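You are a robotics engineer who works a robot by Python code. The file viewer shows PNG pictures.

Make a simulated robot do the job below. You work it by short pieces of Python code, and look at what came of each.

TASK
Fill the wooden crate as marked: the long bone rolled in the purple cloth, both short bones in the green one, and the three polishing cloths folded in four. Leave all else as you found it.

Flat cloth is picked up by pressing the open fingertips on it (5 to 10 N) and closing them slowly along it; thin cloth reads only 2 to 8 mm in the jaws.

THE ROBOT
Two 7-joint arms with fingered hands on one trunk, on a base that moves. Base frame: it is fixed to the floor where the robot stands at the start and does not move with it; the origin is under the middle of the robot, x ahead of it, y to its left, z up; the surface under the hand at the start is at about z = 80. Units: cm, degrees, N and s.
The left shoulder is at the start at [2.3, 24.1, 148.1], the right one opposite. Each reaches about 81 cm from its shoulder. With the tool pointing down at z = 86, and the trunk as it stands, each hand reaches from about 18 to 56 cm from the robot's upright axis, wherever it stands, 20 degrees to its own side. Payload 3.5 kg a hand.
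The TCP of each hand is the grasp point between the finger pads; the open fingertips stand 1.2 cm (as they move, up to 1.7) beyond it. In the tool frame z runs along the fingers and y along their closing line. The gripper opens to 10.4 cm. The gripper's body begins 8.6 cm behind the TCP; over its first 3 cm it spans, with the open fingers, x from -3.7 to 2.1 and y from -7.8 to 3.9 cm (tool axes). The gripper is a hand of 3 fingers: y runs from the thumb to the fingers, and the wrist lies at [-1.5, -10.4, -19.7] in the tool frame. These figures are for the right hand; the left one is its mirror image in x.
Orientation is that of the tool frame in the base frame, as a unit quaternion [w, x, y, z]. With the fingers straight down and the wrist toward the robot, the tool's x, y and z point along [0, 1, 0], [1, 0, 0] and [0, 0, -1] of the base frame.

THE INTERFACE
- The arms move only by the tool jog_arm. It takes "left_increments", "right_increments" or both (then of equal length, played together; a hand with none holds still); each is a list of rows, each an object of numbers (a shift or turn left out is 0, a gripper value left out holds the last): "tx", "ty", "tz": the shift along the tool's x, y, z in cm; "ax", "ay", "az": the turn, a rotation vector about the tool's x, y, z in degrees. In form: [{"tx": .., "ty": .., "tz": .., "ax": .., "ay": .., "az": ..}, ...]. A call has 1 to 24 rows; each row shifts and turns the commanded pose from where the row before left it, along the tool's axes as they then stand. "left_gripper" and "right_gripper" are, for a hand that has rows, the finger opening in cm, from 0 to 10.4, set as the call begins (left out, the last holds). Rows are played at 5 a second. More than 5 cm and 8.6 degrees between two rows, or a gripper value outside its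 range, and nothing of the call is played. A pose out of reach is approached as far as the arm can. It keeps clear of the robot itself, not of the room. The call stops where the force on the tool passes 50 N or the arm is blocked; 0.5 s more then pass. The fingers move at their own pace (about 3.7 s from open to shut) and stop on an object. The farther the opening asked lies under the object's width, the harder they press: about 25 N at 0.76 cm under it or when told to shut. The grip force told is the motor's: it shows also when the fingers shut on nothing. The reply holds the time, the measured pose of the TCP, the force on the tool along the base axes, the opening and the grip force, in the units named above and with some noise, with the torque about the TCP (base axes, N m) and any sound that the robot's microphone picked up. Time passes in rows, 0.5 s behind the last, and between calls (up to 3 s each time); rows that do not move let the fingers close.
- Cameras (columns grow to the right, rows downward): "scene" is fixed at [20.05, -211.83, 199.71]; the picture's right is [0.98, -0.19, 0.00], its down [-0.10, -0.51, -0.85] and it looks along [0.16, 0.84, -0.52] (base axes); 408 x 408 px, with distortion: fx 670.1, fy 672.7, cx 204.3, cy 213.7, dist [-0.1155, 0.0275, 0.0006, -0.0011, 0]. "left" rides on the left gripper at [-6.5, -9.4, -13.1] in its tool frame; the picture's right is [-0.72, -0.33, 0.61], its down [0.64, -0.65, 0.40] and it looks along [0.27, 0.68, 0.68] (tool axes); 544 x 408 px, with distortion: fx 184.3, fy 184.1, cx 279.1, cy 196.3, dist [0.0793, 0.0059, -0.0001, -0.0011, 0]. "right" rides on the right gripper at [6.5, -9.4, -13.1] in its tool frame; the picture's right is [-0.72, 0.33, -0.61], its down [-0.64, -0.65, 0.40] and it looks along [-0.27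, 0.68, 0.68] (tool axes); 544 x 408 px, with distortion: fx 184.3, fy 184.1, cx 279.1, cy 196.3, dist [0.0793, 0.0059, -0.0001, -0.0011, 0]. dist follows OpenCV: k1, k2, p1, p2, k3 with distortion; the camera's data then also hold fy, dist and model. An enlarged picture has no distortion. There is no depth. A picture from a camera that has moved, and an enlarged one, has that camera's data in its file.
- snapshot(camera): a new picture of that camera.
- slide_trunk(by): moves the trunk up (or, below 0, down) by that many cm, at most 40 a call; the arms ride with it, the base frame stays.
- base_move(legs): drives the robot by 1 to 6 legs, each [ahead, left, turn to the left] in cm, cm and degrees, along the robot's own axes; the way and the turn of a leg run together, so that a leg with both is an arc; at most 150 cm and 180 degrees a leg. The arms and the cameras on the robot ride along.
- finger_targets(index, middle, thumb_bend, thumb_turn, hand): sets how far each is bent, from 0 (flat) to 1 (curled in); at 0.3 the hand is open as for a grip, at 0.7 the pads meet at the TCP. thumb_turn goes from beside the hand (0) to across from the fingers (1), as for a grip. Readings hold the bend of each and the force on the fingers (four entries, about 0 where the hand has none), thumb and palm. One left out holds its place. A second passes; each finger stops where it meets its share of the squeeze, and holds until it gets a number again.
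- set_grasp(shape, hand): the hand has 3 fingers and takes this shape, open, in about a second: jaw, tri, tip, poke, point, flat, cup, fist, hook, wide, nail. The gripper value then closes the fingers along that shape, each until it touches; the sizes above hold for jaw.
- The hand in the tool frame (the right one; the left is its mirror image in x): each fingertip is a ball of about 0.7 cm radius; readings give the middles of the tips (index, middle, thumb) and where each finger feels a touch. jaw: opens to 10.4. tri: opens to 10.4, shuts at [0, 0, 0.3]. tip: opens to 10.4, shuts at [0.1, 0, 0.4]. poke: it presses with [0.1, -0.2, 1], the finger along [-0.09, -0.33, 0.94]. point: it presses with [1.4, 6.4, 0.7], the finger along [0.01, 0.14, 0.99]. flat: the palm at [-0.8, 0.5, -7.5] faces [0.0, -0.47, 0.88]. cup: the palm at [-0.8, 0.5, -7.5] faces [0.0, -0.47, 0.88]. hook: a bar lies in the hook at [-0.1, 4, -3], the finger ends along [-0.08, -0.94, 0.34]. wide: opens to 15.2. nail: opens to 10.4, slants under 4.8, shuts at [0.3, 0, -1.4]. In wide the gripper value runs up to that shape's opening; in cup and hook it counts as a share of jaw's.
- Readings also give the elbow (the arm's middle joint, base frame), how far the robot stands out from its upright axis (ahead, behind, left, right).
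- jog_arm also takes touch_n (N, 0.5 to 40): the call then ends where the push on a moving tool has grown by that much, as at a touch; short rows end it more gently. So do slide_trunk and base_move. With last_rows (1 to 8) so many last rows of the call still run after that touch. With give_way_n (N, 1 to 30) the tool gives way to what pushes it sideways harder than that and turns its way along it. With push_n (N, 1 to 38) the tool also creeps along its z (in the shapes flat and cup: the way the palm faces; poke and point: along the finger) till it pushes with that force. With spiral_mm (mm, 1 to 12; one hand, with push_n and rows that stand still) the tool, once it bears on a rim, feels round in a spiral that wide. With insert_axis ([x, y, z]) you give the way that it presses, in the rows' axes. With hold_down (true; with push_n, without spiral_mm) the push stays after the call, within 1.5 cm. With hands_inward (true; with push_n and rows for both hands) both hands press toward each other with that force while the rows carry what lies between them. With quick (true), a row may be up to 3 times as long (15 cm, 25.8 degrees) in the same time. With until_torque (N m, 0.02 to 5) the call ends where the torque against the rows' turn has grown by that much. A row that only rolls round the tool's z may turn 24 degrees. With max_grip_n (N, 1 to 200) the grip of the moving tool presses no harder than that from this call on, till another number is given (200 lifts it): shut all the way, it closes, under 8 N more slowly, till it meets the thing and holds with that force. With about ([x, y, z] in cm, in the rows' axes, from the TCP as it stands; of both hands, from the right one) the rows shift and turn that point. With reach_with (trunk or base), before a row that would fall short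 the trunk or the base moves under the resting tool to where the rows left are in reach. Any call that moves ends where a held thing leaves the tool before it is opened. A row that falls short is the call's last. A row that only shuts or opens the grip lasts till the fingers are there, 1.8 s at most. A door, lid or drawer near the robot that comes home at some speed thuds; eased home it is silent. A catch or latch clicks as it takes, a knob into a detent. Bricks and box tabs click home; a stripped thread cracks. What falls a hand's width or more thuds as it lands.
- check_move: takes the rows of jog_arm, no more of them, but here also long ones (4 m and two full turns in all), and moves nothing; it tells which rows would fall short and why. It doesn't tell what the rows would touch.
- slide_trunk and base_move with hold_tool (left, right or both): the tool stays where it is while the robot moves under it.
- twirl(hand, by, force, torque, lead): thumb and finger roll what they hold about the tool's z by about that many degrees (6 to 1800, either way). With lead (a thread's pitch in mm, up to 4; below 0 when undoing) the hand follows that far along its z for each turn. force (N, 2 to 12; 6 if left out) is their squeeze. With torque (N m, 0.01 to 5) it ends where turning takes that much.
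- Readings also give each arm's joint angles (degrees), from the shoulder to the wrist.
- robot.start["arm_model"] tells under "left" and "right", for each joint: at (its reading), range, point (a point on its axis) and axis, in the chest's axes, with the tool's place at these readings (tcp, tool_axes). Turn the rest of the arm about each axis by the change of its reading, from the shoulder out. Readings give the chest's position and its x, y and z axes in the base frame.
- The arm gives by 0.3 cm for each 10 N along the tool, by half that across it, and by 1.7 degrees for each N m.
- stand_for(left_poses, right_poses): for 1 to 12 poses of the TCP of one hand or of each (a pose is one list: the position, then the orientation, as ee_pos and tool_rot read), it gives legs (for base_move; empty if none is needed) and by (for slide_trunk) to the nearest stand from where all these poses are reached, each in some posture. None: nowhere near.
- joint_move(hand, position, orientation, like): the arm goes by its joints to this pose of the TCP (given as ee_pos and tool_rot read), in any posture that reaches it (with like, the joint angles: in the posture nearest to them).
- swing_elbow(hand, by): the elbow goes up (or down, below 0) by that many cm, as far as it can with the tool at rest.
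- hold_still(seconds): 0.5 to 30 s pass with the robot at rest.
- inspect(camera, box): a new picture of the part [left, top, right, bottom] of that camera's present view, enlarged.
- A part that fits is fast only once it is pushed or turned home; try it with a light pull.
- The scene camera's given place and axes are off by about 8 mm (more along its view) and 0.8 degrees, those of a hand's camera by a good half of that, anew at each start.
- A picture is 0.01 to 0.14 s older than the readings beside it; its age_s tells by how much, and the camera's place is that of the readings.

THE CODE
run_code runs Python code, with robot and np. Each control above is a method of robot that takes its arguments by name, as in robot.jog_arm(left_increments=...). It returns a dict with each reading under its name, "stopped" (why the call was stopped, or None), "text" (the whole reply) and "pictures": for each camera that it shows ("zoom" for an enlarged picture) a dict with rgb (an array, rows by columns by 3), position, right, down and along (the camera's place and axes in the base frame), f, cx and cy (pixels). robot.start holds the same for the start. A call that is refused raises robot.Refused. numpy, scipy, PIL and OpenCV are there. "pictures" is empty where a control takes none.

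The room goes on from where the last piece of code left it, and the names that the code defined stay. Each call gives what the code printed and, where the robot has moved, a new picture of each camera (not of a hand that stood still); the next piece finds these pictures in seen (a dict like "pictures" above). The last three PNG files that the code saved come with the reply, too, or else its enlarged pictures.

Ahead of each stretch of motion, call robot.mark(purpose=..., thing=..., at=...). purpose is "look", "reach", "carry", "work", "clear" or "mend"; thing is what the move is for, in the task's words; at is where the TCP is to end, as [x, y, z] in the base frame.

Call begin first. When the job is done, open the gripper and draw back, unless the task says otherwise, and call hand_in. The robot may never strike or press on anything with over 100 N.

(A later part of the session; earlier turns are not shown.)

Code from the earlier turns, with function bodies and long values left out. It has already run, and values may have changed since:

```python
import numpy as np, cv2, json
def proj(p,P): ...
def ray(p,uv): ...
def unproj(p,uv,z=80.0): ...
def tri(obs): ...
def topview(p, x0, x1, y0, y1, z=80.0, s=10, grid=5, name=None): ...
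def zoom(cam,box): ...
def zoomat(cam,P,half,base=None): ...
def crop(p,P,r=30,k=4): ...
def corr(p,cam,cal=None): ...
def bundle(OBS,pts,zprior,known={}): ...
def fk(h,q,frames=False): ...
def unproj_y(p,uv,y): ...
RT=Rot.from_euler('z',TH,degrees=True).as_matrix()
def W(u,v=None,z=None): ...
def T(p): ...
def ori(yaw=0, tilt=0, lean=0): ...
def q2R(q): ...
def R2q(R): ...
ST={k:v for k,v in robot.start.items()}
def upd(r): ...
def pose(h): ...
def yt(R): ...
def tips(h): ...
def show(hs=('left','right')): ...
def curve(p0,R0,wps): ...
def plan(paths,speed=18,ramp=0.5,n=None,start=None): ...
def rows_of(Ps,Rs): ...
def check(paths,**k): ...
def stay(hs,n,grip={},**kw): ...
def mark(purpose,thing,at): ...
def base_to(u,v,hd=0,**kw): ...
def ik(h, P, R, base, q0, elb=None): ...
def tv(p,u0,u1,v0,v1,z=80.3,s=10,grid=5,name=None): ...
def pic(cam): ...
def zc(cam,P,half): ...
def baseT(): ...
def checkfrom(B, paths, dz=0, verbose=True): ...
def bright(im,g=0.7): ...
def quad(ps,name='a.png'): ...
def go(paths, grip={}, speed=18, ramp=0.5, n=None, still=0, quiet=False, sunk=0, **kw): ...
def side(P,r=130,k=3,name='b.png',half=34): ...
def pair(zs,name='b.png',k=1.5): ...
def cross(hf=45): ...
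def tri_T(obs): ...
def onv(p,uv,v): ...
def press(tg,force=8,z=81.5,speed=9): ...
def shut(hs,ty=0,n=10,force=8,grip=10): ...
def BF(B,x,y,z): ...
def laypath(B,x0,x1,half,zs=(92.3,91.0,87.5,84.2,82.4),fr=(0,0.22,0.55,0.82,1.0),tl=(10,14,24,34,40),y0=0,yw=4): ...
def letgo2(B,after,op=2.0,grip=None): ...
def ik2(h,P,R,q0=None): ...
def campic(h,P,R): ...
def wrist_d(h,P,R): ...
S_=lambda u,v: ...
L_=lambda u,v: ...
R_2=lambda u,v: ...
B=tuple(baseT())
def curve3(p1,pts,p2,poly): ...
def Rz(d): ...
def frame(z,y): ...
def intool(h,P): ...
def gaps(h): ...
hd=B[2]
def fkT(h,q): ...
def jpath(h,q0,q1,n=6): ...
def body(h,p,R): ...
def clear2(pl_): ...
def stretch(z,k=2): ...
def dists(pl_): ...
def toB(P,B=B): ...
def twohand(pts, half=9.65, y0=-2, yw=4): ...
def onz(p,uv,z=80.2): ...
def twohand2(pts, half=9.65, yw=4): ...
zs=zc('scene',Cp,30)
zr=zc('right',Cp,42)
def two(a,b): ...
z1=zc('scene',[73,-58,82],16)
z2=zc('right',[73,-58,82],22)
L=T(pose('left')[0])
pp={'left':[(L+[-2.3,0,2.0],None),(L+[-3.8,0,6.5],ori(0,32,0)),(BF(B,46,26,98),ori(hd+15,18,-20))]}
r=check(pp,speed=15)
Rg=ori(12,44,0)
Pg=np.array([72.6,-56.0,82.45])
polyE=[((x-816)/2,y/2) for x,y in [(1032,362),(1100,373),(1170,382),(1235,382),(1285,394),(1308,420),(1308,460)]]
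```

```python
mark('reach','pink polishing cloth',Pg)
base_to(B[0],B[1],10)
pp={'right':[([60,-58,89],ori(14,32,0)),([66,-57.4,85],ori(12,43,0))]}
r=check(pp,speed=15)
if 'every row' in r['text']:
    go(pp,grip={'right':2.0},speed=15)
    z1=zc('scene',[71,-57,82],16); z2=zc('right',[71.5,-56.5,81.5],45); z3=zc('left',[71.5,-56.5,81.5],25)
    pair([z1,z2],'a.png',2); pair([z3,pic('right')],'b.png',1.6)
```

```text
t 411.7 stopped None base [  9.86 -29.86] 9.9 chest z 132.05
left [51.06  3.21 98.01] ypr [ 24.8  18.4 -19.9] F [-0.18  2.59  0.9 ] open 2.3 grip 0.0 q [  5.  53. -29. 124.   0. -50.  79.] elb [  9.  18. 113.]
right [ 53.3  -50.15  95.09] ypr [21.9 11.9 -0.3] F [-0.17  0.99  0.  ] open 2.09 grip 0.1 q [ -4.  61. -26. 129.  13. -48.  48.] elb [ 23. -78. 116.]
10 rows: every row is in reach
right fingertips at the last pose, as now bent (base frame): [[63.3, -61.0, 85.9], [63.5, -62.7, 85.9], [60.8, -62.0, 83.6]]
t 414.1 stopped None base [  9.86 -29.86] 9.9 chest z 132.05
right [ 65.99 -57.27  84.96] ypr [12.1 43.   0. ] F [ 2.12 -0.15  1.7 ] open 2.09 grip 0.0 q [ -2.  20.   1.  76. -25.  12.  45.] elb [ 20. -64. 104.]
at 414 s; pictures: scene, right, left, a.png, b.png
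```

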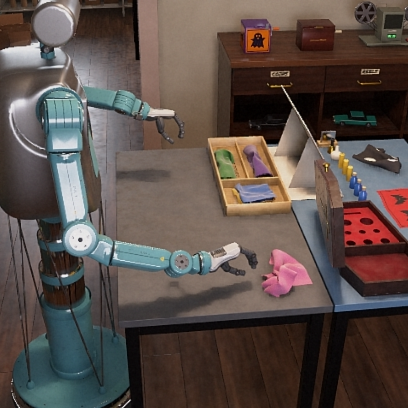

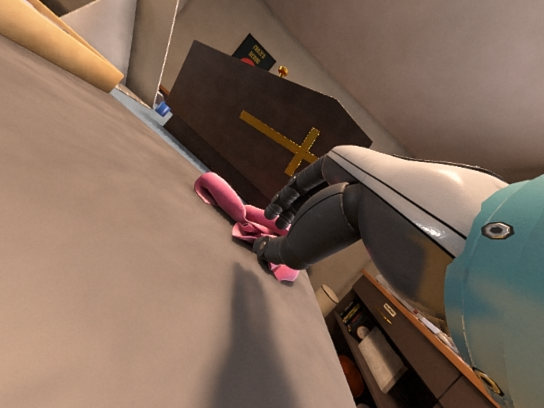

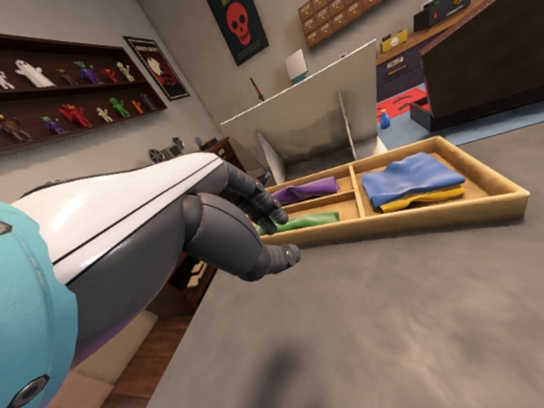

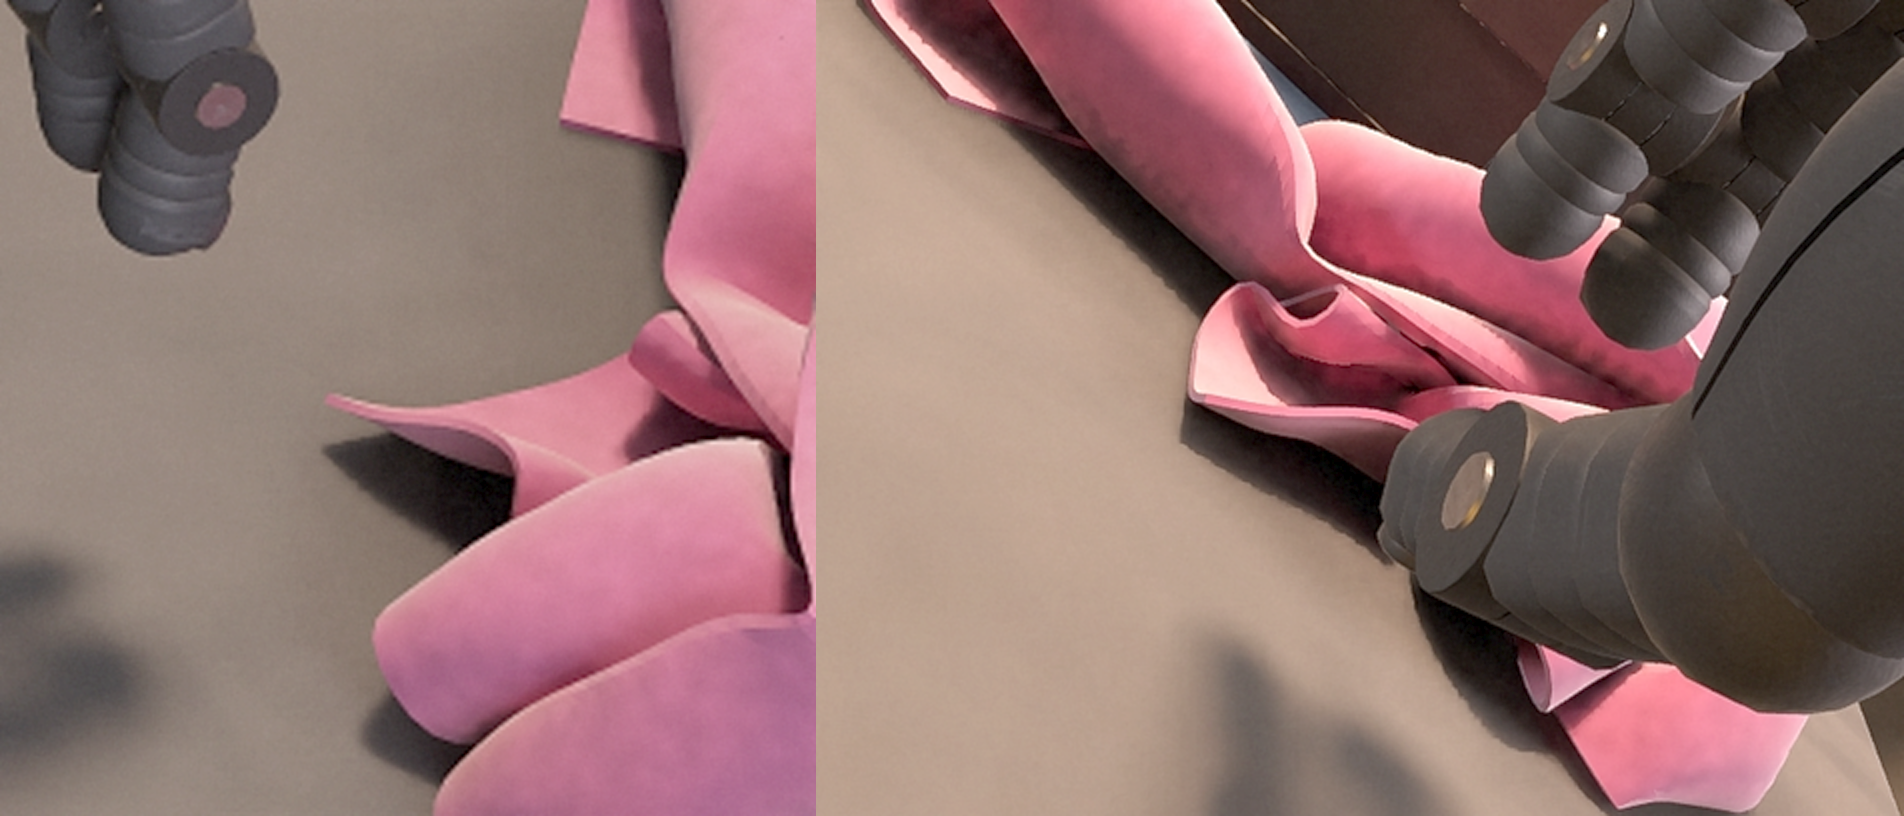

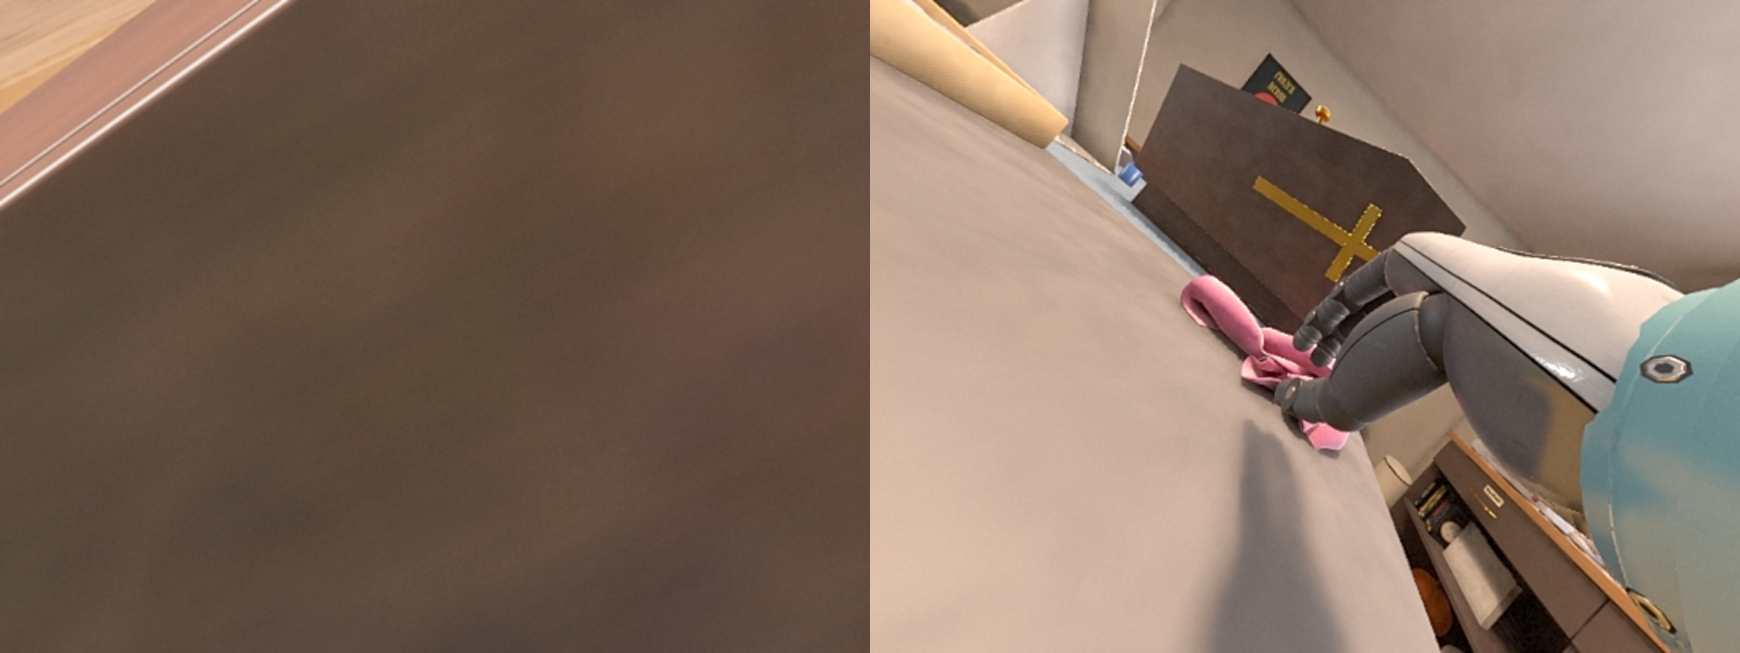

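```python
X,e=tri_T([(z1,(328/2,400/2)),(z2,((1194-816)/2,398/2))]); print('tip',X.round(2),np.round(e,1).tolist())
X,e=tri_T([(z1,(561/2,124/2)),(z2,((947-816)/2,99/2))]); print('c1',X.round(2),np.round(e,1).tolist())
polyE=[((x-816)/2,y/2) for x,y in [(1194,398),(1240,408),(1300,413),(1370,415),(1410,425),(1440,445)]]
E=curve3(z1,[(360/2,409/2),(400/2,415/2),(440/2,419/2),(480/2,431/2),(505/2,447/2)],z2,polyE)
polyF=[((x-816)/2,y/2) for x,y in [(1194,398),(1192,365),(1200,330),(1220,298),(1245,284)]]
E=curve3(z1,[(440/2,410/2),(500/2,396/2),(560/2,379/2),(620/2,355/2)],z2,polyF)
print(tips('right').round(2))
```

```text
tip [ 70.53 -54.8   80.62] [[-0.2, 1.0], [0.2, -1.2]]
c1 [ 74.45 -49.16  80.17] [[0.1, 0.5], [0.0, -0.6]]
(180.0, 204.5) [ 70.54 -56.43  81.74] 0.3
(200.0, 207.5) [ 70.95 -56.66  81.78] 0.5
(220.0, 209.5) [ 71.41 -56.69  81.67] 3.3
(240.0, 215.5) [ 71.87 -56.77  81.54] 1.8
(252.5, 223.5) [ 72.65 -54.87  79.84] 0.3
(220.0, 205.0) [ 71.9  -54.66  80.28] 0.4
(250.0, 198.0) [ 72.64 -54.47  80.27] 0.4
(280.0, 189.5) [ 73.38 -54.3   80.33] 0.3
(310.0, 177.5) [ 74.1  -54.2   80.55] 0.3
[[ 67.29 -56.36  85.87]
 [ 67.72 -57.95  85.86]
 [ 64.95 -57.54  83.51]]
at 414 s; pictures: none, as the robot has not moved
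```

```python
Rg=ori(12,44,0)
pp={'right':[([69.3,-56.95,82.55],Rg),([71.2,-56.6,82.42],Rg),([73.0,-56.25,82.42],Rg)]}
r=check(pp,speed=7)
if 'every row' in r['text']:
    mark('reach','pink polishing cloth',[73.0,-56.25,82.42])
    go(pp,speed=7); print(tips('right').round(2),ST['right_finger forces'])
    z1=zc('scene',[72,-57,82],16); z2=zc('right',[72.3,-56.2,81.8],45)
    pair([z1,z2],'a.png',2)
```

```text
9 rows: every row is in reach
right fingertips at the last pose, as now bent (base frame): [[70.3, -60.5, 83.4], [70.6, -62.2, 83.4], [67.9, -61.5, 81.0]]
t 416.1 stopped None base [  9.86 -29.86] 9.9 chest z 132.05
right [ 73.05 -56.26  82.48] ypr [12.6 44.  -0.4] F [ 1.92 -0.27  1.7 ] open 2.09 grip 0.1 q [ 17.  16.   2.  47. -26.  24.  38.] elb [ 29. -60. 104.]
[[ 74.33 -55.35  83.41]
 [ 74.77 -56.94  83.41]
 [ 72.05 -56.54  81.01]] [0.0, 0.0, 0.0, 0.0, 0.1, 0.0]
at 416 s; pictures: scene, right, a.png
```

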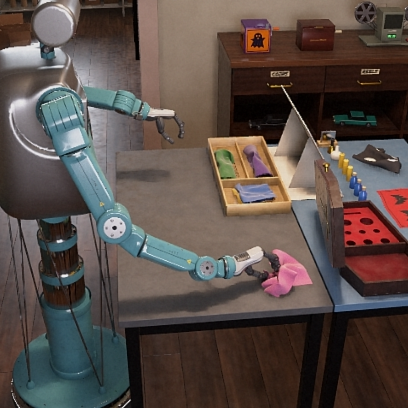

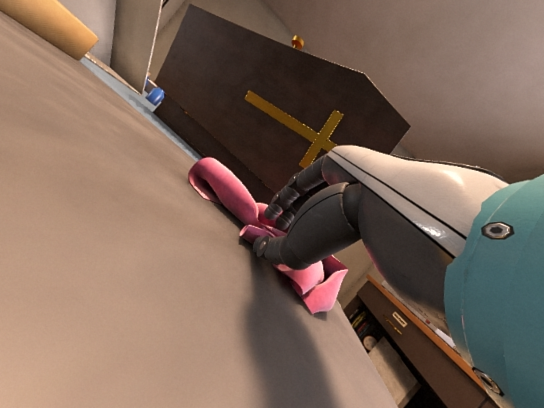

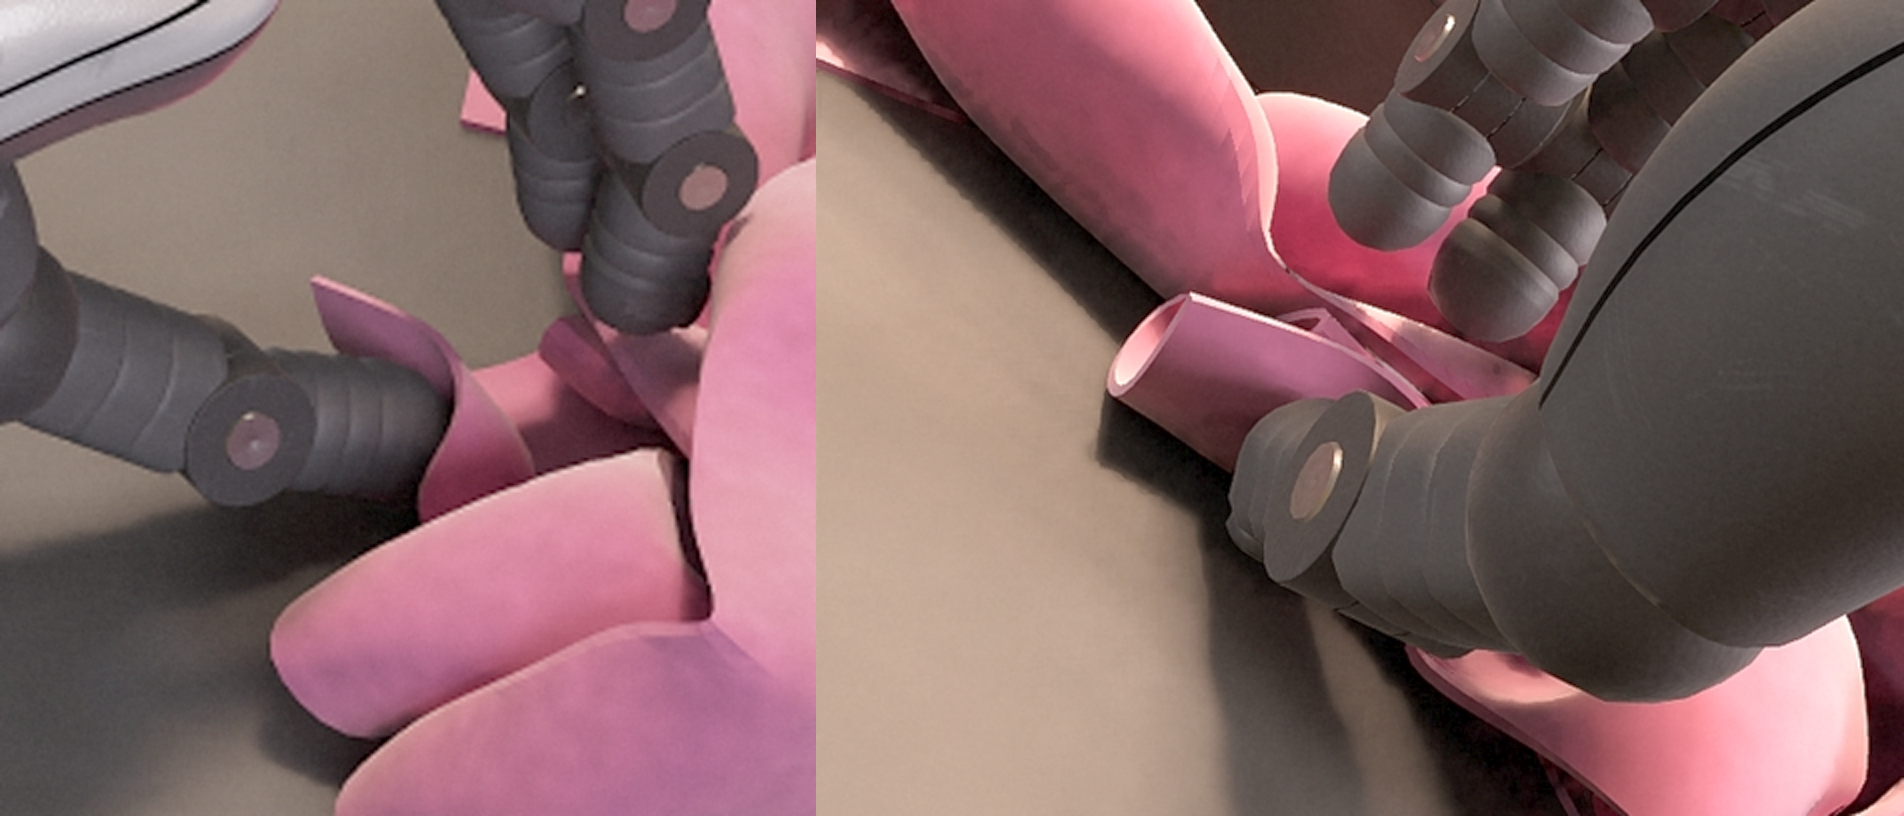

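```python
X,e=tri_T([(z1,(316/2,277/2)),(z2,((1191-816)/2,294/2))]); print('tip',X.round(2),np.round(e,1).tolist())
polyE=[((x-816)/2,y/2) for x,y in [(1191,294),(1260,314),(1335,340),(1385,370),(1425,408),(1450,440)]]
E=curve3(z1,[(360/2,294/2),(405/2,314/2),(440/2,340/2),(458/2,375/2)],z2,polyE)
```

```text
tip [ 71.64 -54.13  81.8 ] [[-0.1, 1.0], [0.3, -1.7]]
(180.0, 147.0) [ 72.1  -54.47  81.81] 0.4
(202.5, 157.0) [ 72.46 -55.22  82.05] 0.4
(220.0, 170.0) [ 72.72 -55.95  82.2 ] 0.4
(229.0, 187.5) [ 72.79 -56.64  82.2 ] 0.4
at 416 s; pictures: none, as the robot has not moved
```

```python
p,R=pose('right'); d=R.T@(RT@np.array([0.15,0.3,-0.72]))
rows=[dict(zip(('tx','ty','tz'),(d*k).tolist())) for k in (0,0.2,0.3,0.3,0.2,0,0,0)]
mark('reach','pink polishing cloth',T(p)+[0.15,0.3,-0.72])
upd(robot.jog_arm(right_increments=rows,right_gripper=0,max_grip_n=10)); show(['right']); gaps('right'); print(tips('right').round(2))
z1=zc('scene',[72,-57,82],16); z2=zc('right',[72.8,-56,81.8],45)
pair([z1,z2],'a.png',2)
```

```text
t 419.3 stopped None base [  9.86 -29.86] 9.9 chest z 132.05
right [ 73.2  -56.    81.81] ypr [12.6 44.  -0.4] F [ 1.21 -0.12  2.  ] open 0.0 grip 10.3 q [ 19.  15.   3.  43. -26.  26.  36.] elb [ 30. -59. 105.]
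right gaps [0.71 0.58] grip 10.3
[[ 73.37 -55.47  81.54]
 [ 73.64 -57.06  81.44]
 [ 73.   -56.15  81.04]]
at 419 s; pictures: scene, right, a.png
```

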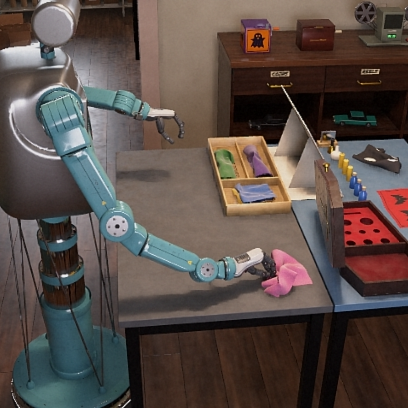

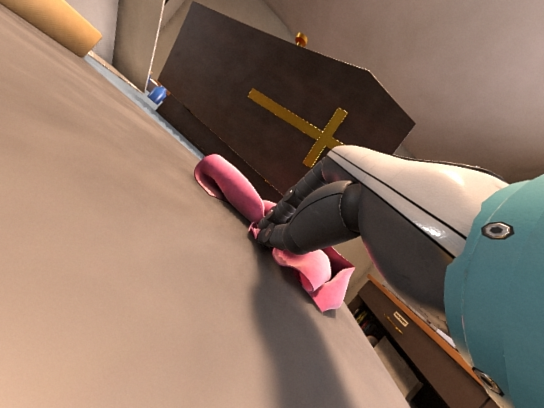

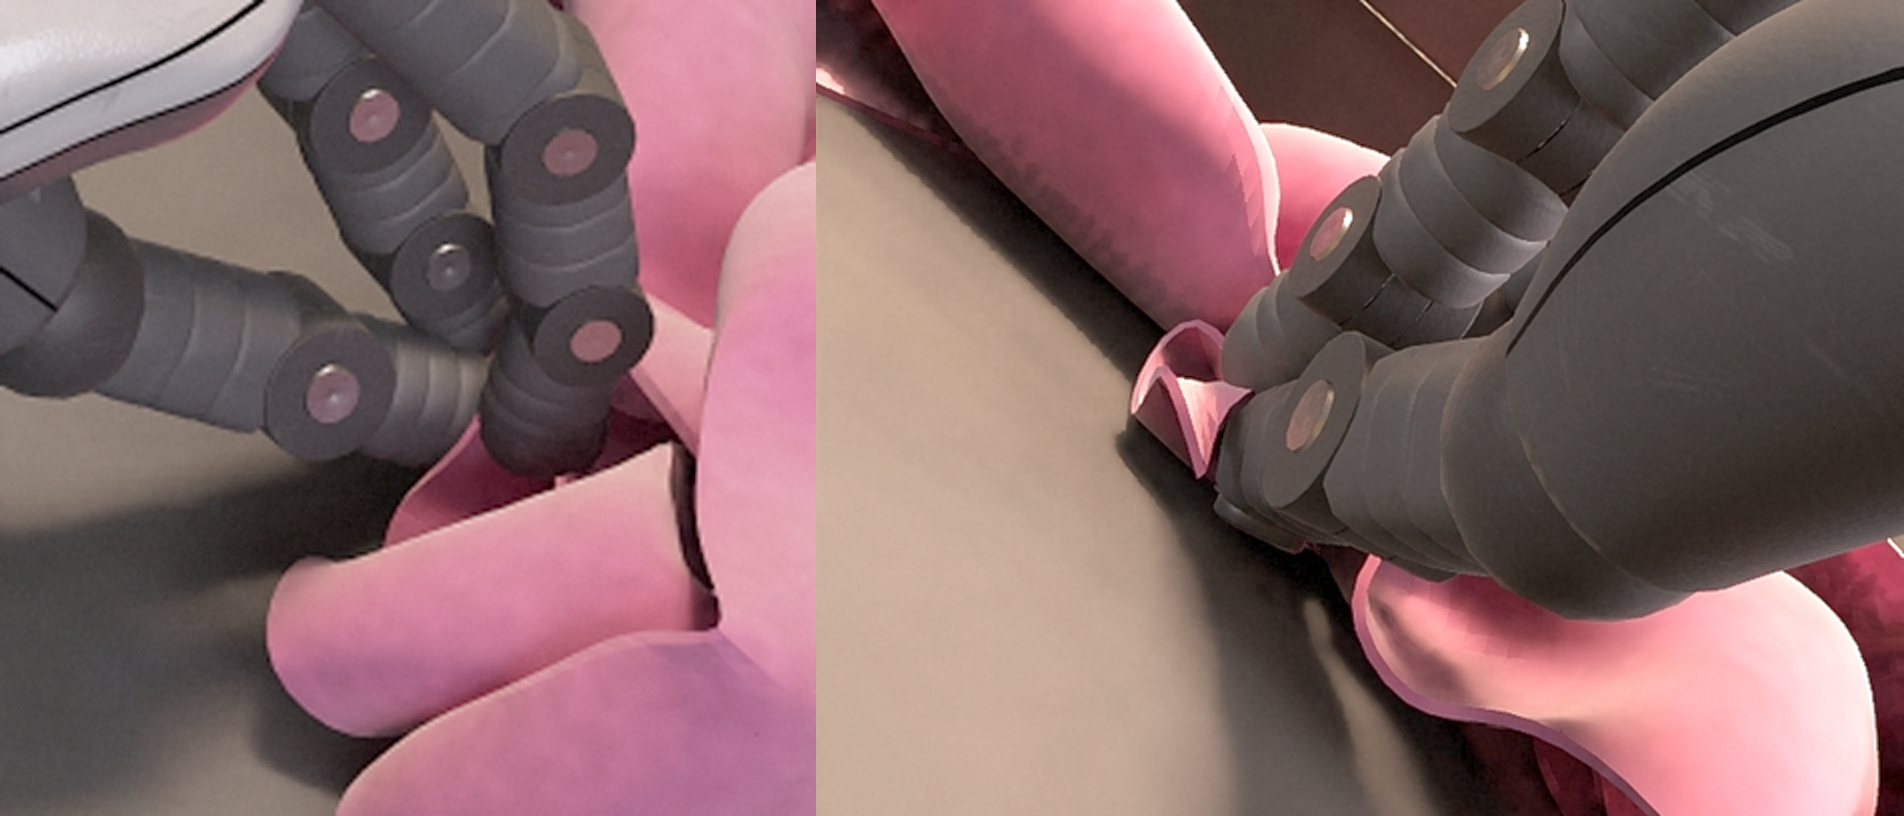

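```python
Rp=T(pose('right')[0])
mark('carry','pink polishing cloth',Rp+[-2,0,6])
go({'right':[(Rp+[-2,0,6],None)]},speed=8); gaps('right')
Rp=T(pose('right')[0])
z1=zc('scene',Rp-[0,0,2],20); z2=zc('right',Rp-[0,0,1],55)
pair([z1,z2],'a.png',2)
```

```text
t 421.0 stopped None base [  9.86 -29.86] 9.9 chest z 132.05
right [ 71.15 -55.99  87.8 ] ypr [12.6 44.  -0.4] F [2.48 0.37 1.7 ] open 0.0 grip 9.7 q [  6.  23.  -4.  72. -24.   8.  46.] elb [ 24. -64. 104.]
right gaps [0.71 0.58] grip 9.7
at 421 s; pictures: scene, right, a.png
```

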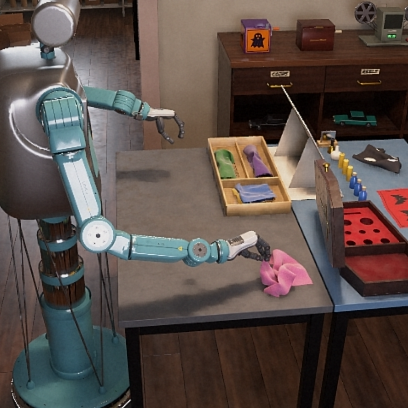

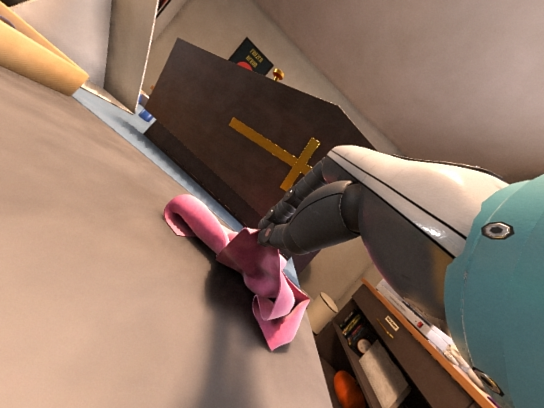

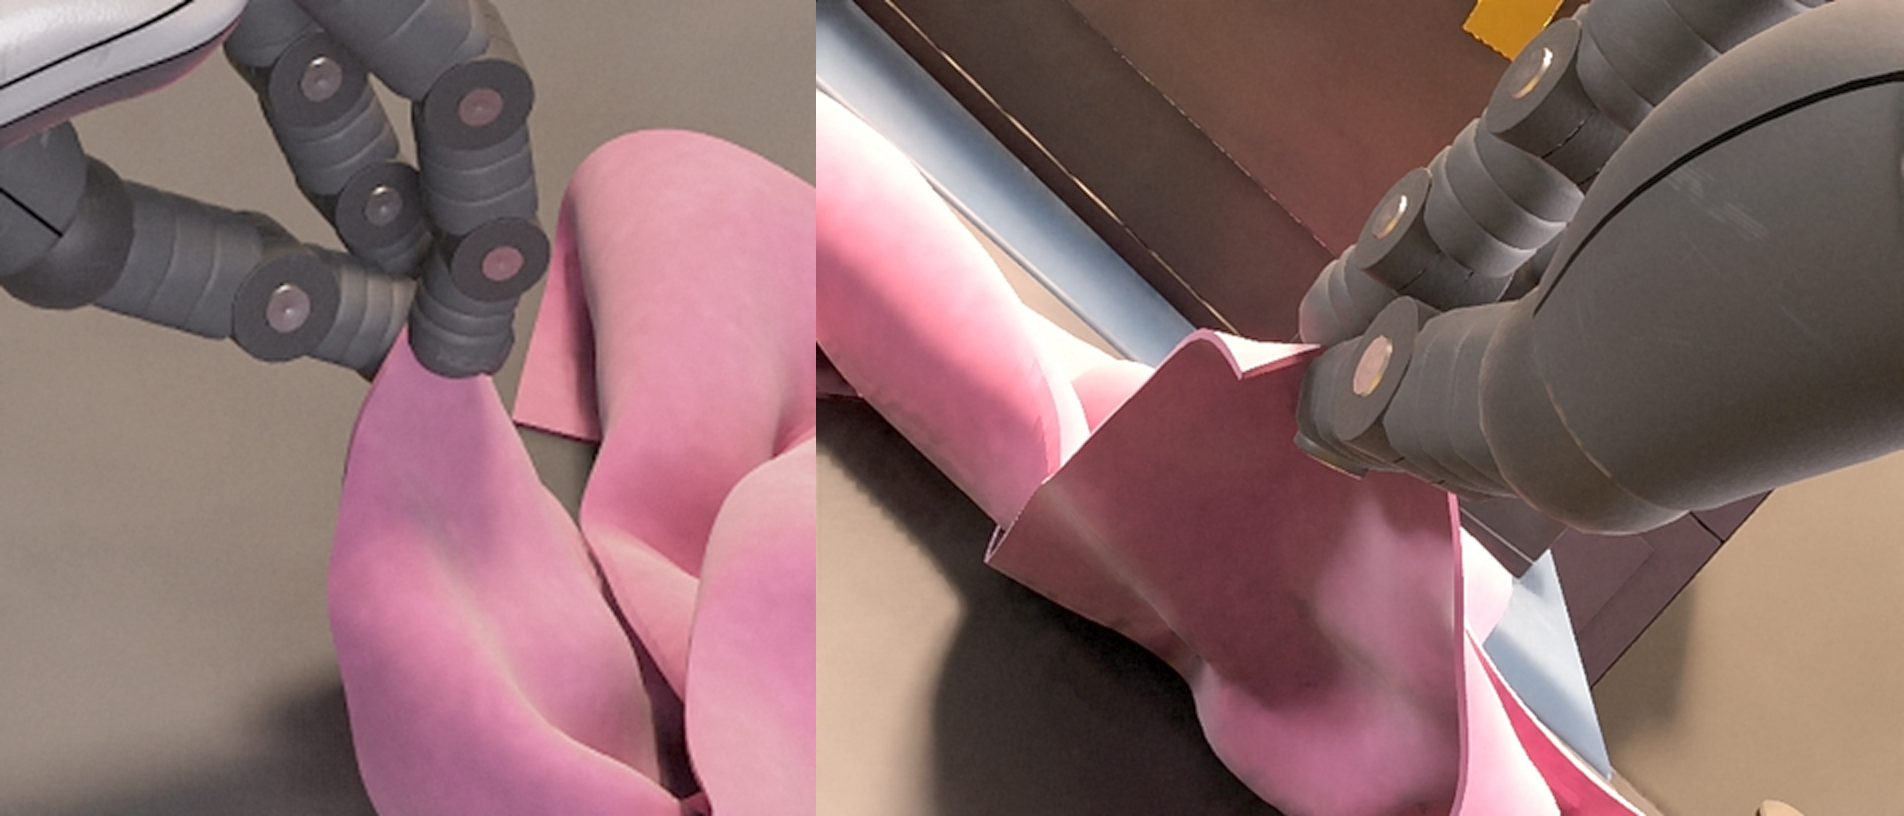

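```python
B2=tuple(baseT()); h2=B2[2]
pp={'right':[([68,-51,100],ori(14,42,3)),(BF(B2,50,-8,116.5),ori(h2+8,42,8))],
    'left':[(BF(B2,45,24,98),ori(h2+15,17,-35)),(BF(B2,43,21,98),ori(h2+15,15,-55))]}
r=check(pp,speed=15)
if 'every row' in r['text']:
    mark('carry','pink polishing cloth',BF(B,50,-8,116.5))
    go(pp,grip={'left':3.2},speed=16); gaps('right')
    if ST['right_grasp_force']>8:
        base_to(10.2,-30.1,-20)
        Rp=T(pose('right')[0]); C=Rp-[0,0,16]
        zs=zc('scene',C,55); zl=zc('left',C,130); zr=zc('right',Rp-[0,0,8],130)
        quad([zl,zr,zs],'a.png')
```

```text
17 rows: every row is in reach
left fingertips at the last pose, as now bent (base frame): [[50.2, -5.3, 98.7], [50.2, -4.2, 97.3], [46.8, -6.1, 97.3]]
right fingertips at the last pose, as now bent (base frame): [[58.5, -32.9, 116.4], [59.0, -34.4, 116.1], [58.2, -33.5, 115.8]]
t 424.6 stopped None base [  9.86 -29.86] 9.9 chest z 132.04
right [ 60.68 -29.22 116.65] ypr [17.4 42.4  8.4] F [ 1.67 -0.99  1.4 ] open 0.0 grip 9.8 q [ 30.  24. -39. 132.  -8. -69.  46.] elb [ 34. -61. 108.]
left [48.65 -1.77 97.95] ypr [ 25.   15.  -54.9] F [-2.09  5.57  2.7 ] open 3.29 grip 0.1 q [-10.  52. -20. 114.   6.  -7.  91.] elb [  4.  17. 112.]
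right gaps [0.71 0.58] grip 9.8
t 426.8 stopped None base [ 10.12 -30.65] -19.9 chest z 132.04
left [ 57.96 -24.82  97.99] ypr [ -4.7  15.1 -54.9] F [1.39 5.91 2.6 ] open 3.29 grip 0.0 q [-10.  52. -20. 114.   6.  -7.  91.] elb [ 29.  13. 112.]
right [ 54.79 -54.66 116.65] ypr [-12.4  42.3   8.5] F [ 1.41 -1.51  1.9 ] open 0.0 grip 9.8 q [ 30.  24. -39. 132.  -8. -69.  46.] elb [ 16. -69. 108.]
at 427 s; pictures: scene, right, left, a.png
```

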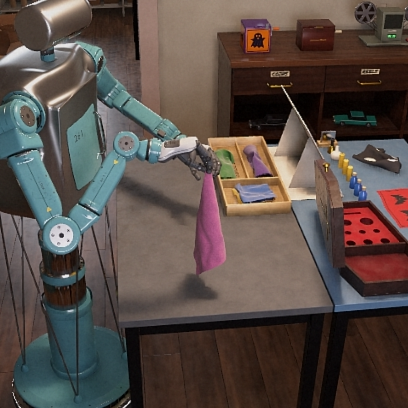

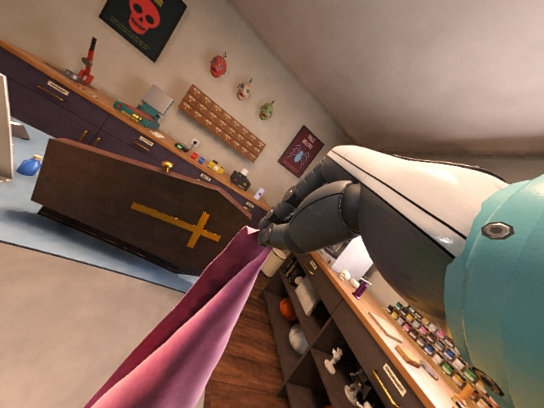

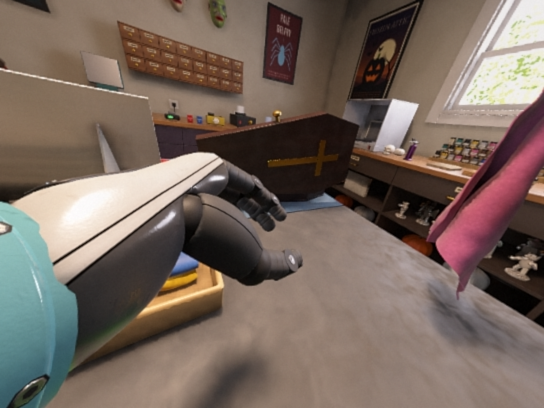

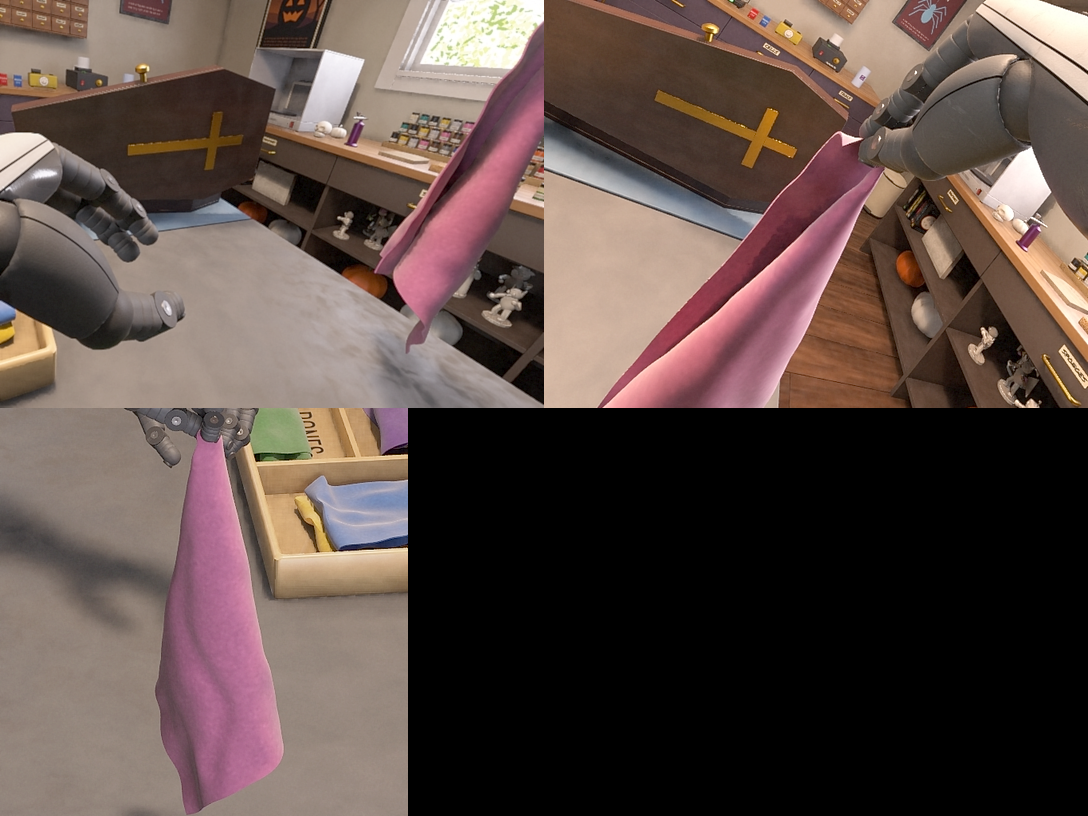

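```python
B=tuple(baseT()); hd=B[2]
C=Rp+[0,1,-21]
zl=zc('left',C,55); zl2=zc('left',Rp+[0,1,-9],55); zr=zc('right',Rp+[-1,1,-18],70); zs=zc('scene',C-[0,0,2],30)
pair([zl,zl2],'a.png',1.7); pair([zs,zr],'b.png',2)
```

```text
at 430 s; pictures: a.png, b.png
```

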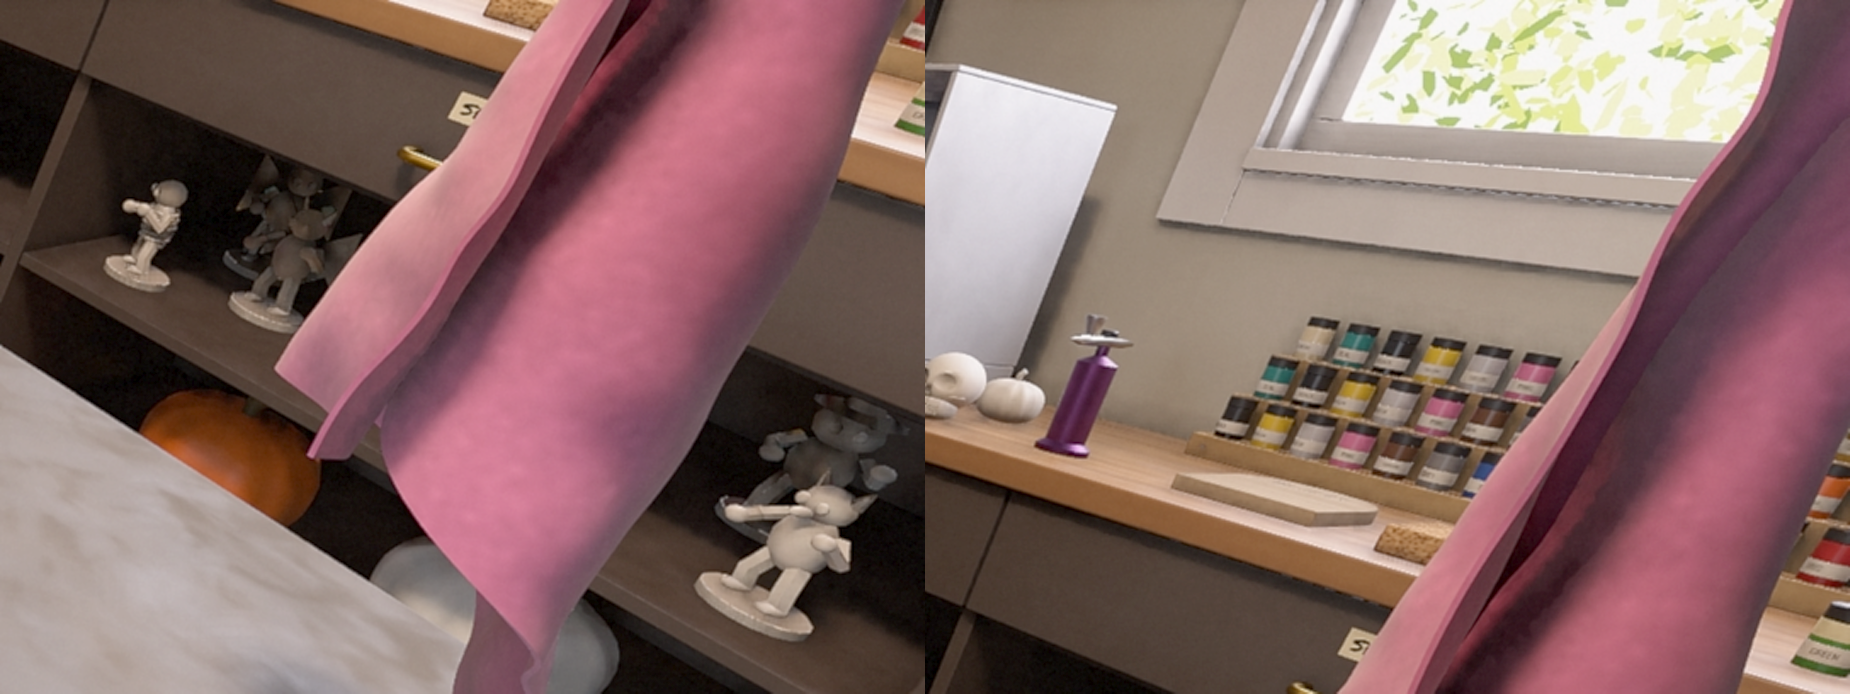

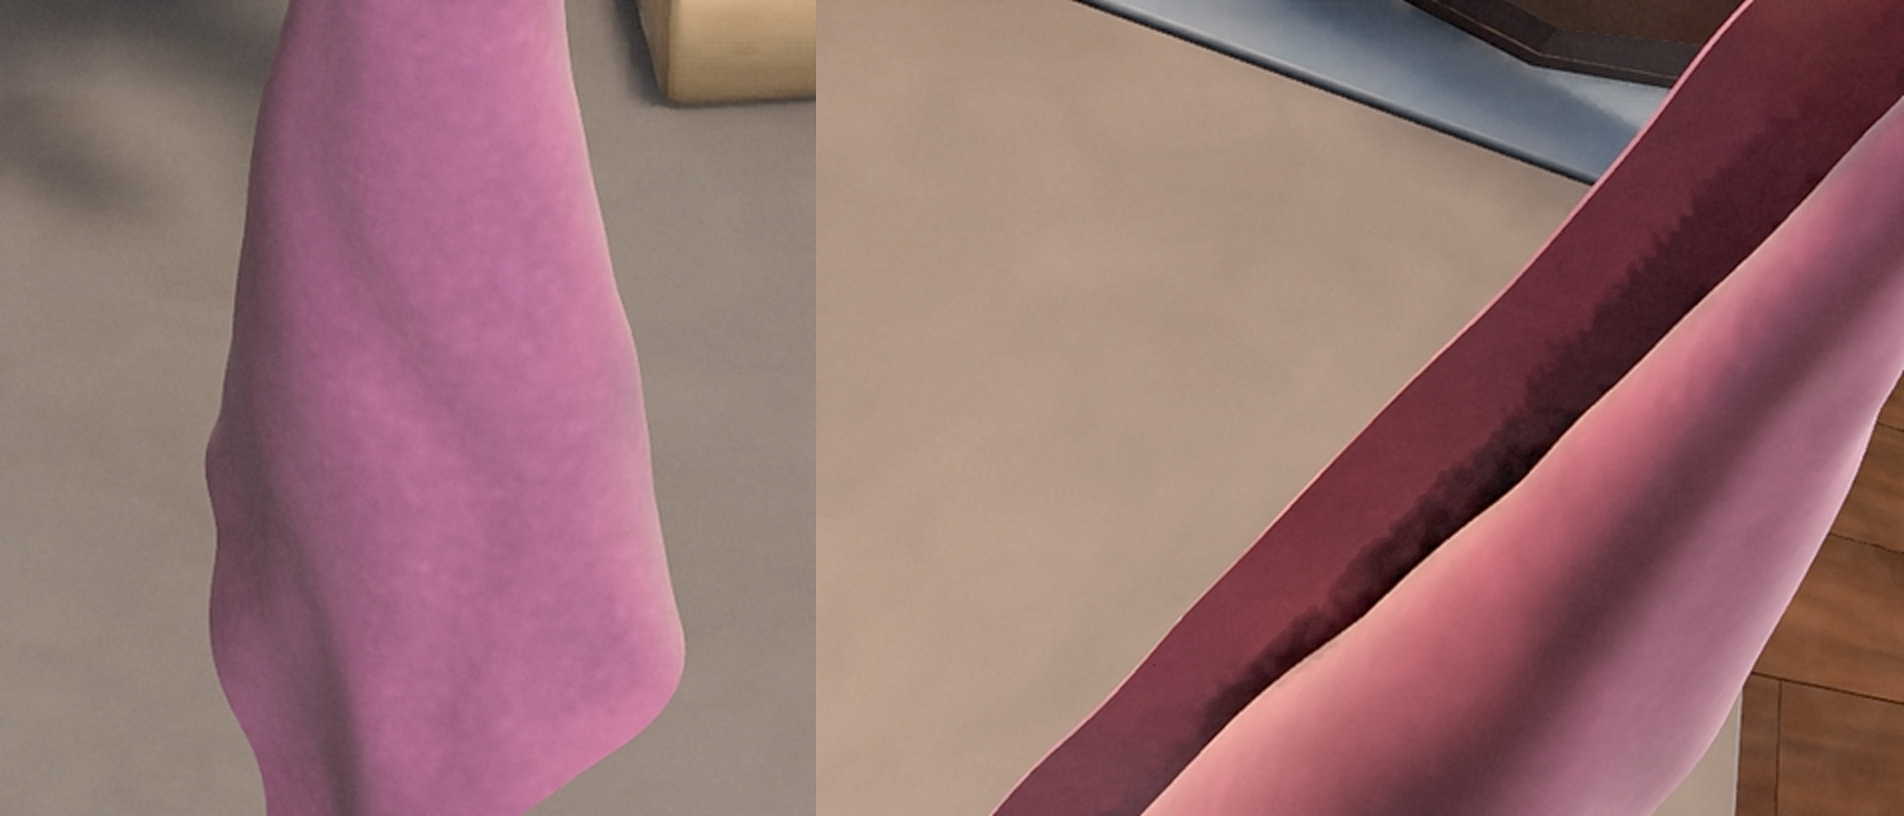

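```python
polyL=[(x/1.7,y/1.7) for x,y in [(612,0),(555,110),(505,195),(470,235),(435,300),(390,348),(335,412),(310,457)]]
polyR=[((x-816)/2,y/2) for x,y in [(1748,0),(1680,85),(1595,187),(1490,305),(1380,420),(1270,530),(1170,637),(1085,722),(995,812),(900,905)]]
E=curve3(zl,polyL,zr,polyR); print([round(float(np.linalg.norm(p-Rp)),1) for p in E])
# near lobe outline
polyL2=[(x/1.7,y/1.7) for x,y in [(640,20),(570,125),(510,215),(440,320),(385,410),(385,460)]]
polyR2=[((x-816)/2,y/2) for x,y in [(1900,98),(1780,225),(1640,360),(1510,490),(1350,625),(1250,700),(1142,812)]]
E2=curve3(zl,polyL2,zr,polyR2)
zl_old=zl
```

```text
(360.0, 0.0) [ 55.49 -51.13 104.08] 0.6
(326.47058823529414, 64.70588235294117) [ 55.25 -50.67 101.75] 0.3
(297.05882352941177, 114.70588235294117) [ 55.17 -50.36  99.82] 0.6
(276.47058823529414, 138.23529411764707) [ 55.31 -50.27  98.76] 0.5
(255.88235294117646, 176.47058823529412) [ 55.18 -49.96  97.22] 0.2
(229.41176470588235, 204.7058823529412) [ 55.42 -49.83  95.81] 0.5
(197.05882352941177, 242.3529411764706) [ 55.64 -49.61  93.9 ] 0.2
(182.35294117647058, 268.8235294117647) [ 55.55 -49.35  92.7 ] 0.5
[13.1, 15.4, 17.4, 18.4, 20.0, 21.4, 23.3, 24.5]
(376.47058823529414, 11.764705882352942) [ 55.54 -53.54 103.56] 0.3
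(335.29411764705884, 73.52941176470588) [ 55.51 -53.   101.12] 0.3
(300.0, 126.47058823529412) [ 55.44 -52.34  98.96] 0.4
(258.8235294117647, 188.23529411764707) [ 55.36 -51.62  96.3 ] 0.7
(226.47058823529412, 241.1764705882353) [ 55.75 -51.7   93.88] 44.0
(226.47058823529412, 270.5882352941177) [ 55.71 -51.79  92.99] 99.3
at 430 s; pictures: none, as the robot has not moved
```

```python
RLg=ori(5,0,-90); zt=T(RLg[:,2]); G=np.array([55.6,-50.7,94.8])
paths={'left':[(G-7*zt,RLg)]}
r=check(paths,speed=14)
if 'every row' in r['text']:
    mark('reach','pink polishing cloth',G)
    go(paths,grip={'left':2.4},speed=14)
    zl=zc('left',G,65); zs=zc('scene',G-[0,0,2],28); zr=zc('right',Rp+[-1,1,-18],70)
    pair([zs,zl],'a.png',2)
```

```text
11 rows: every row is in reach
left fingertips at the last pose, as now bent (base frame): [[54.1, -47.8, 95.4], [54.1, -47.8, 93.7], [49.4, -47.8, 94.8]]
t 433.8 stopped None base [ 10.12 -30.65] -20.0 chest z 132.04
left [ 54.99 -43.72  94.77] ypr [  5.   -0.2 -90.2] F [1.18 8.9  5.2 ] open 2.53 grip 0.0 q [  0.  11. -29.  85.   9.  12.  89.] elb [ 25.  -5. 102.]
at 434 s; pictures: scene, left, a.png
```

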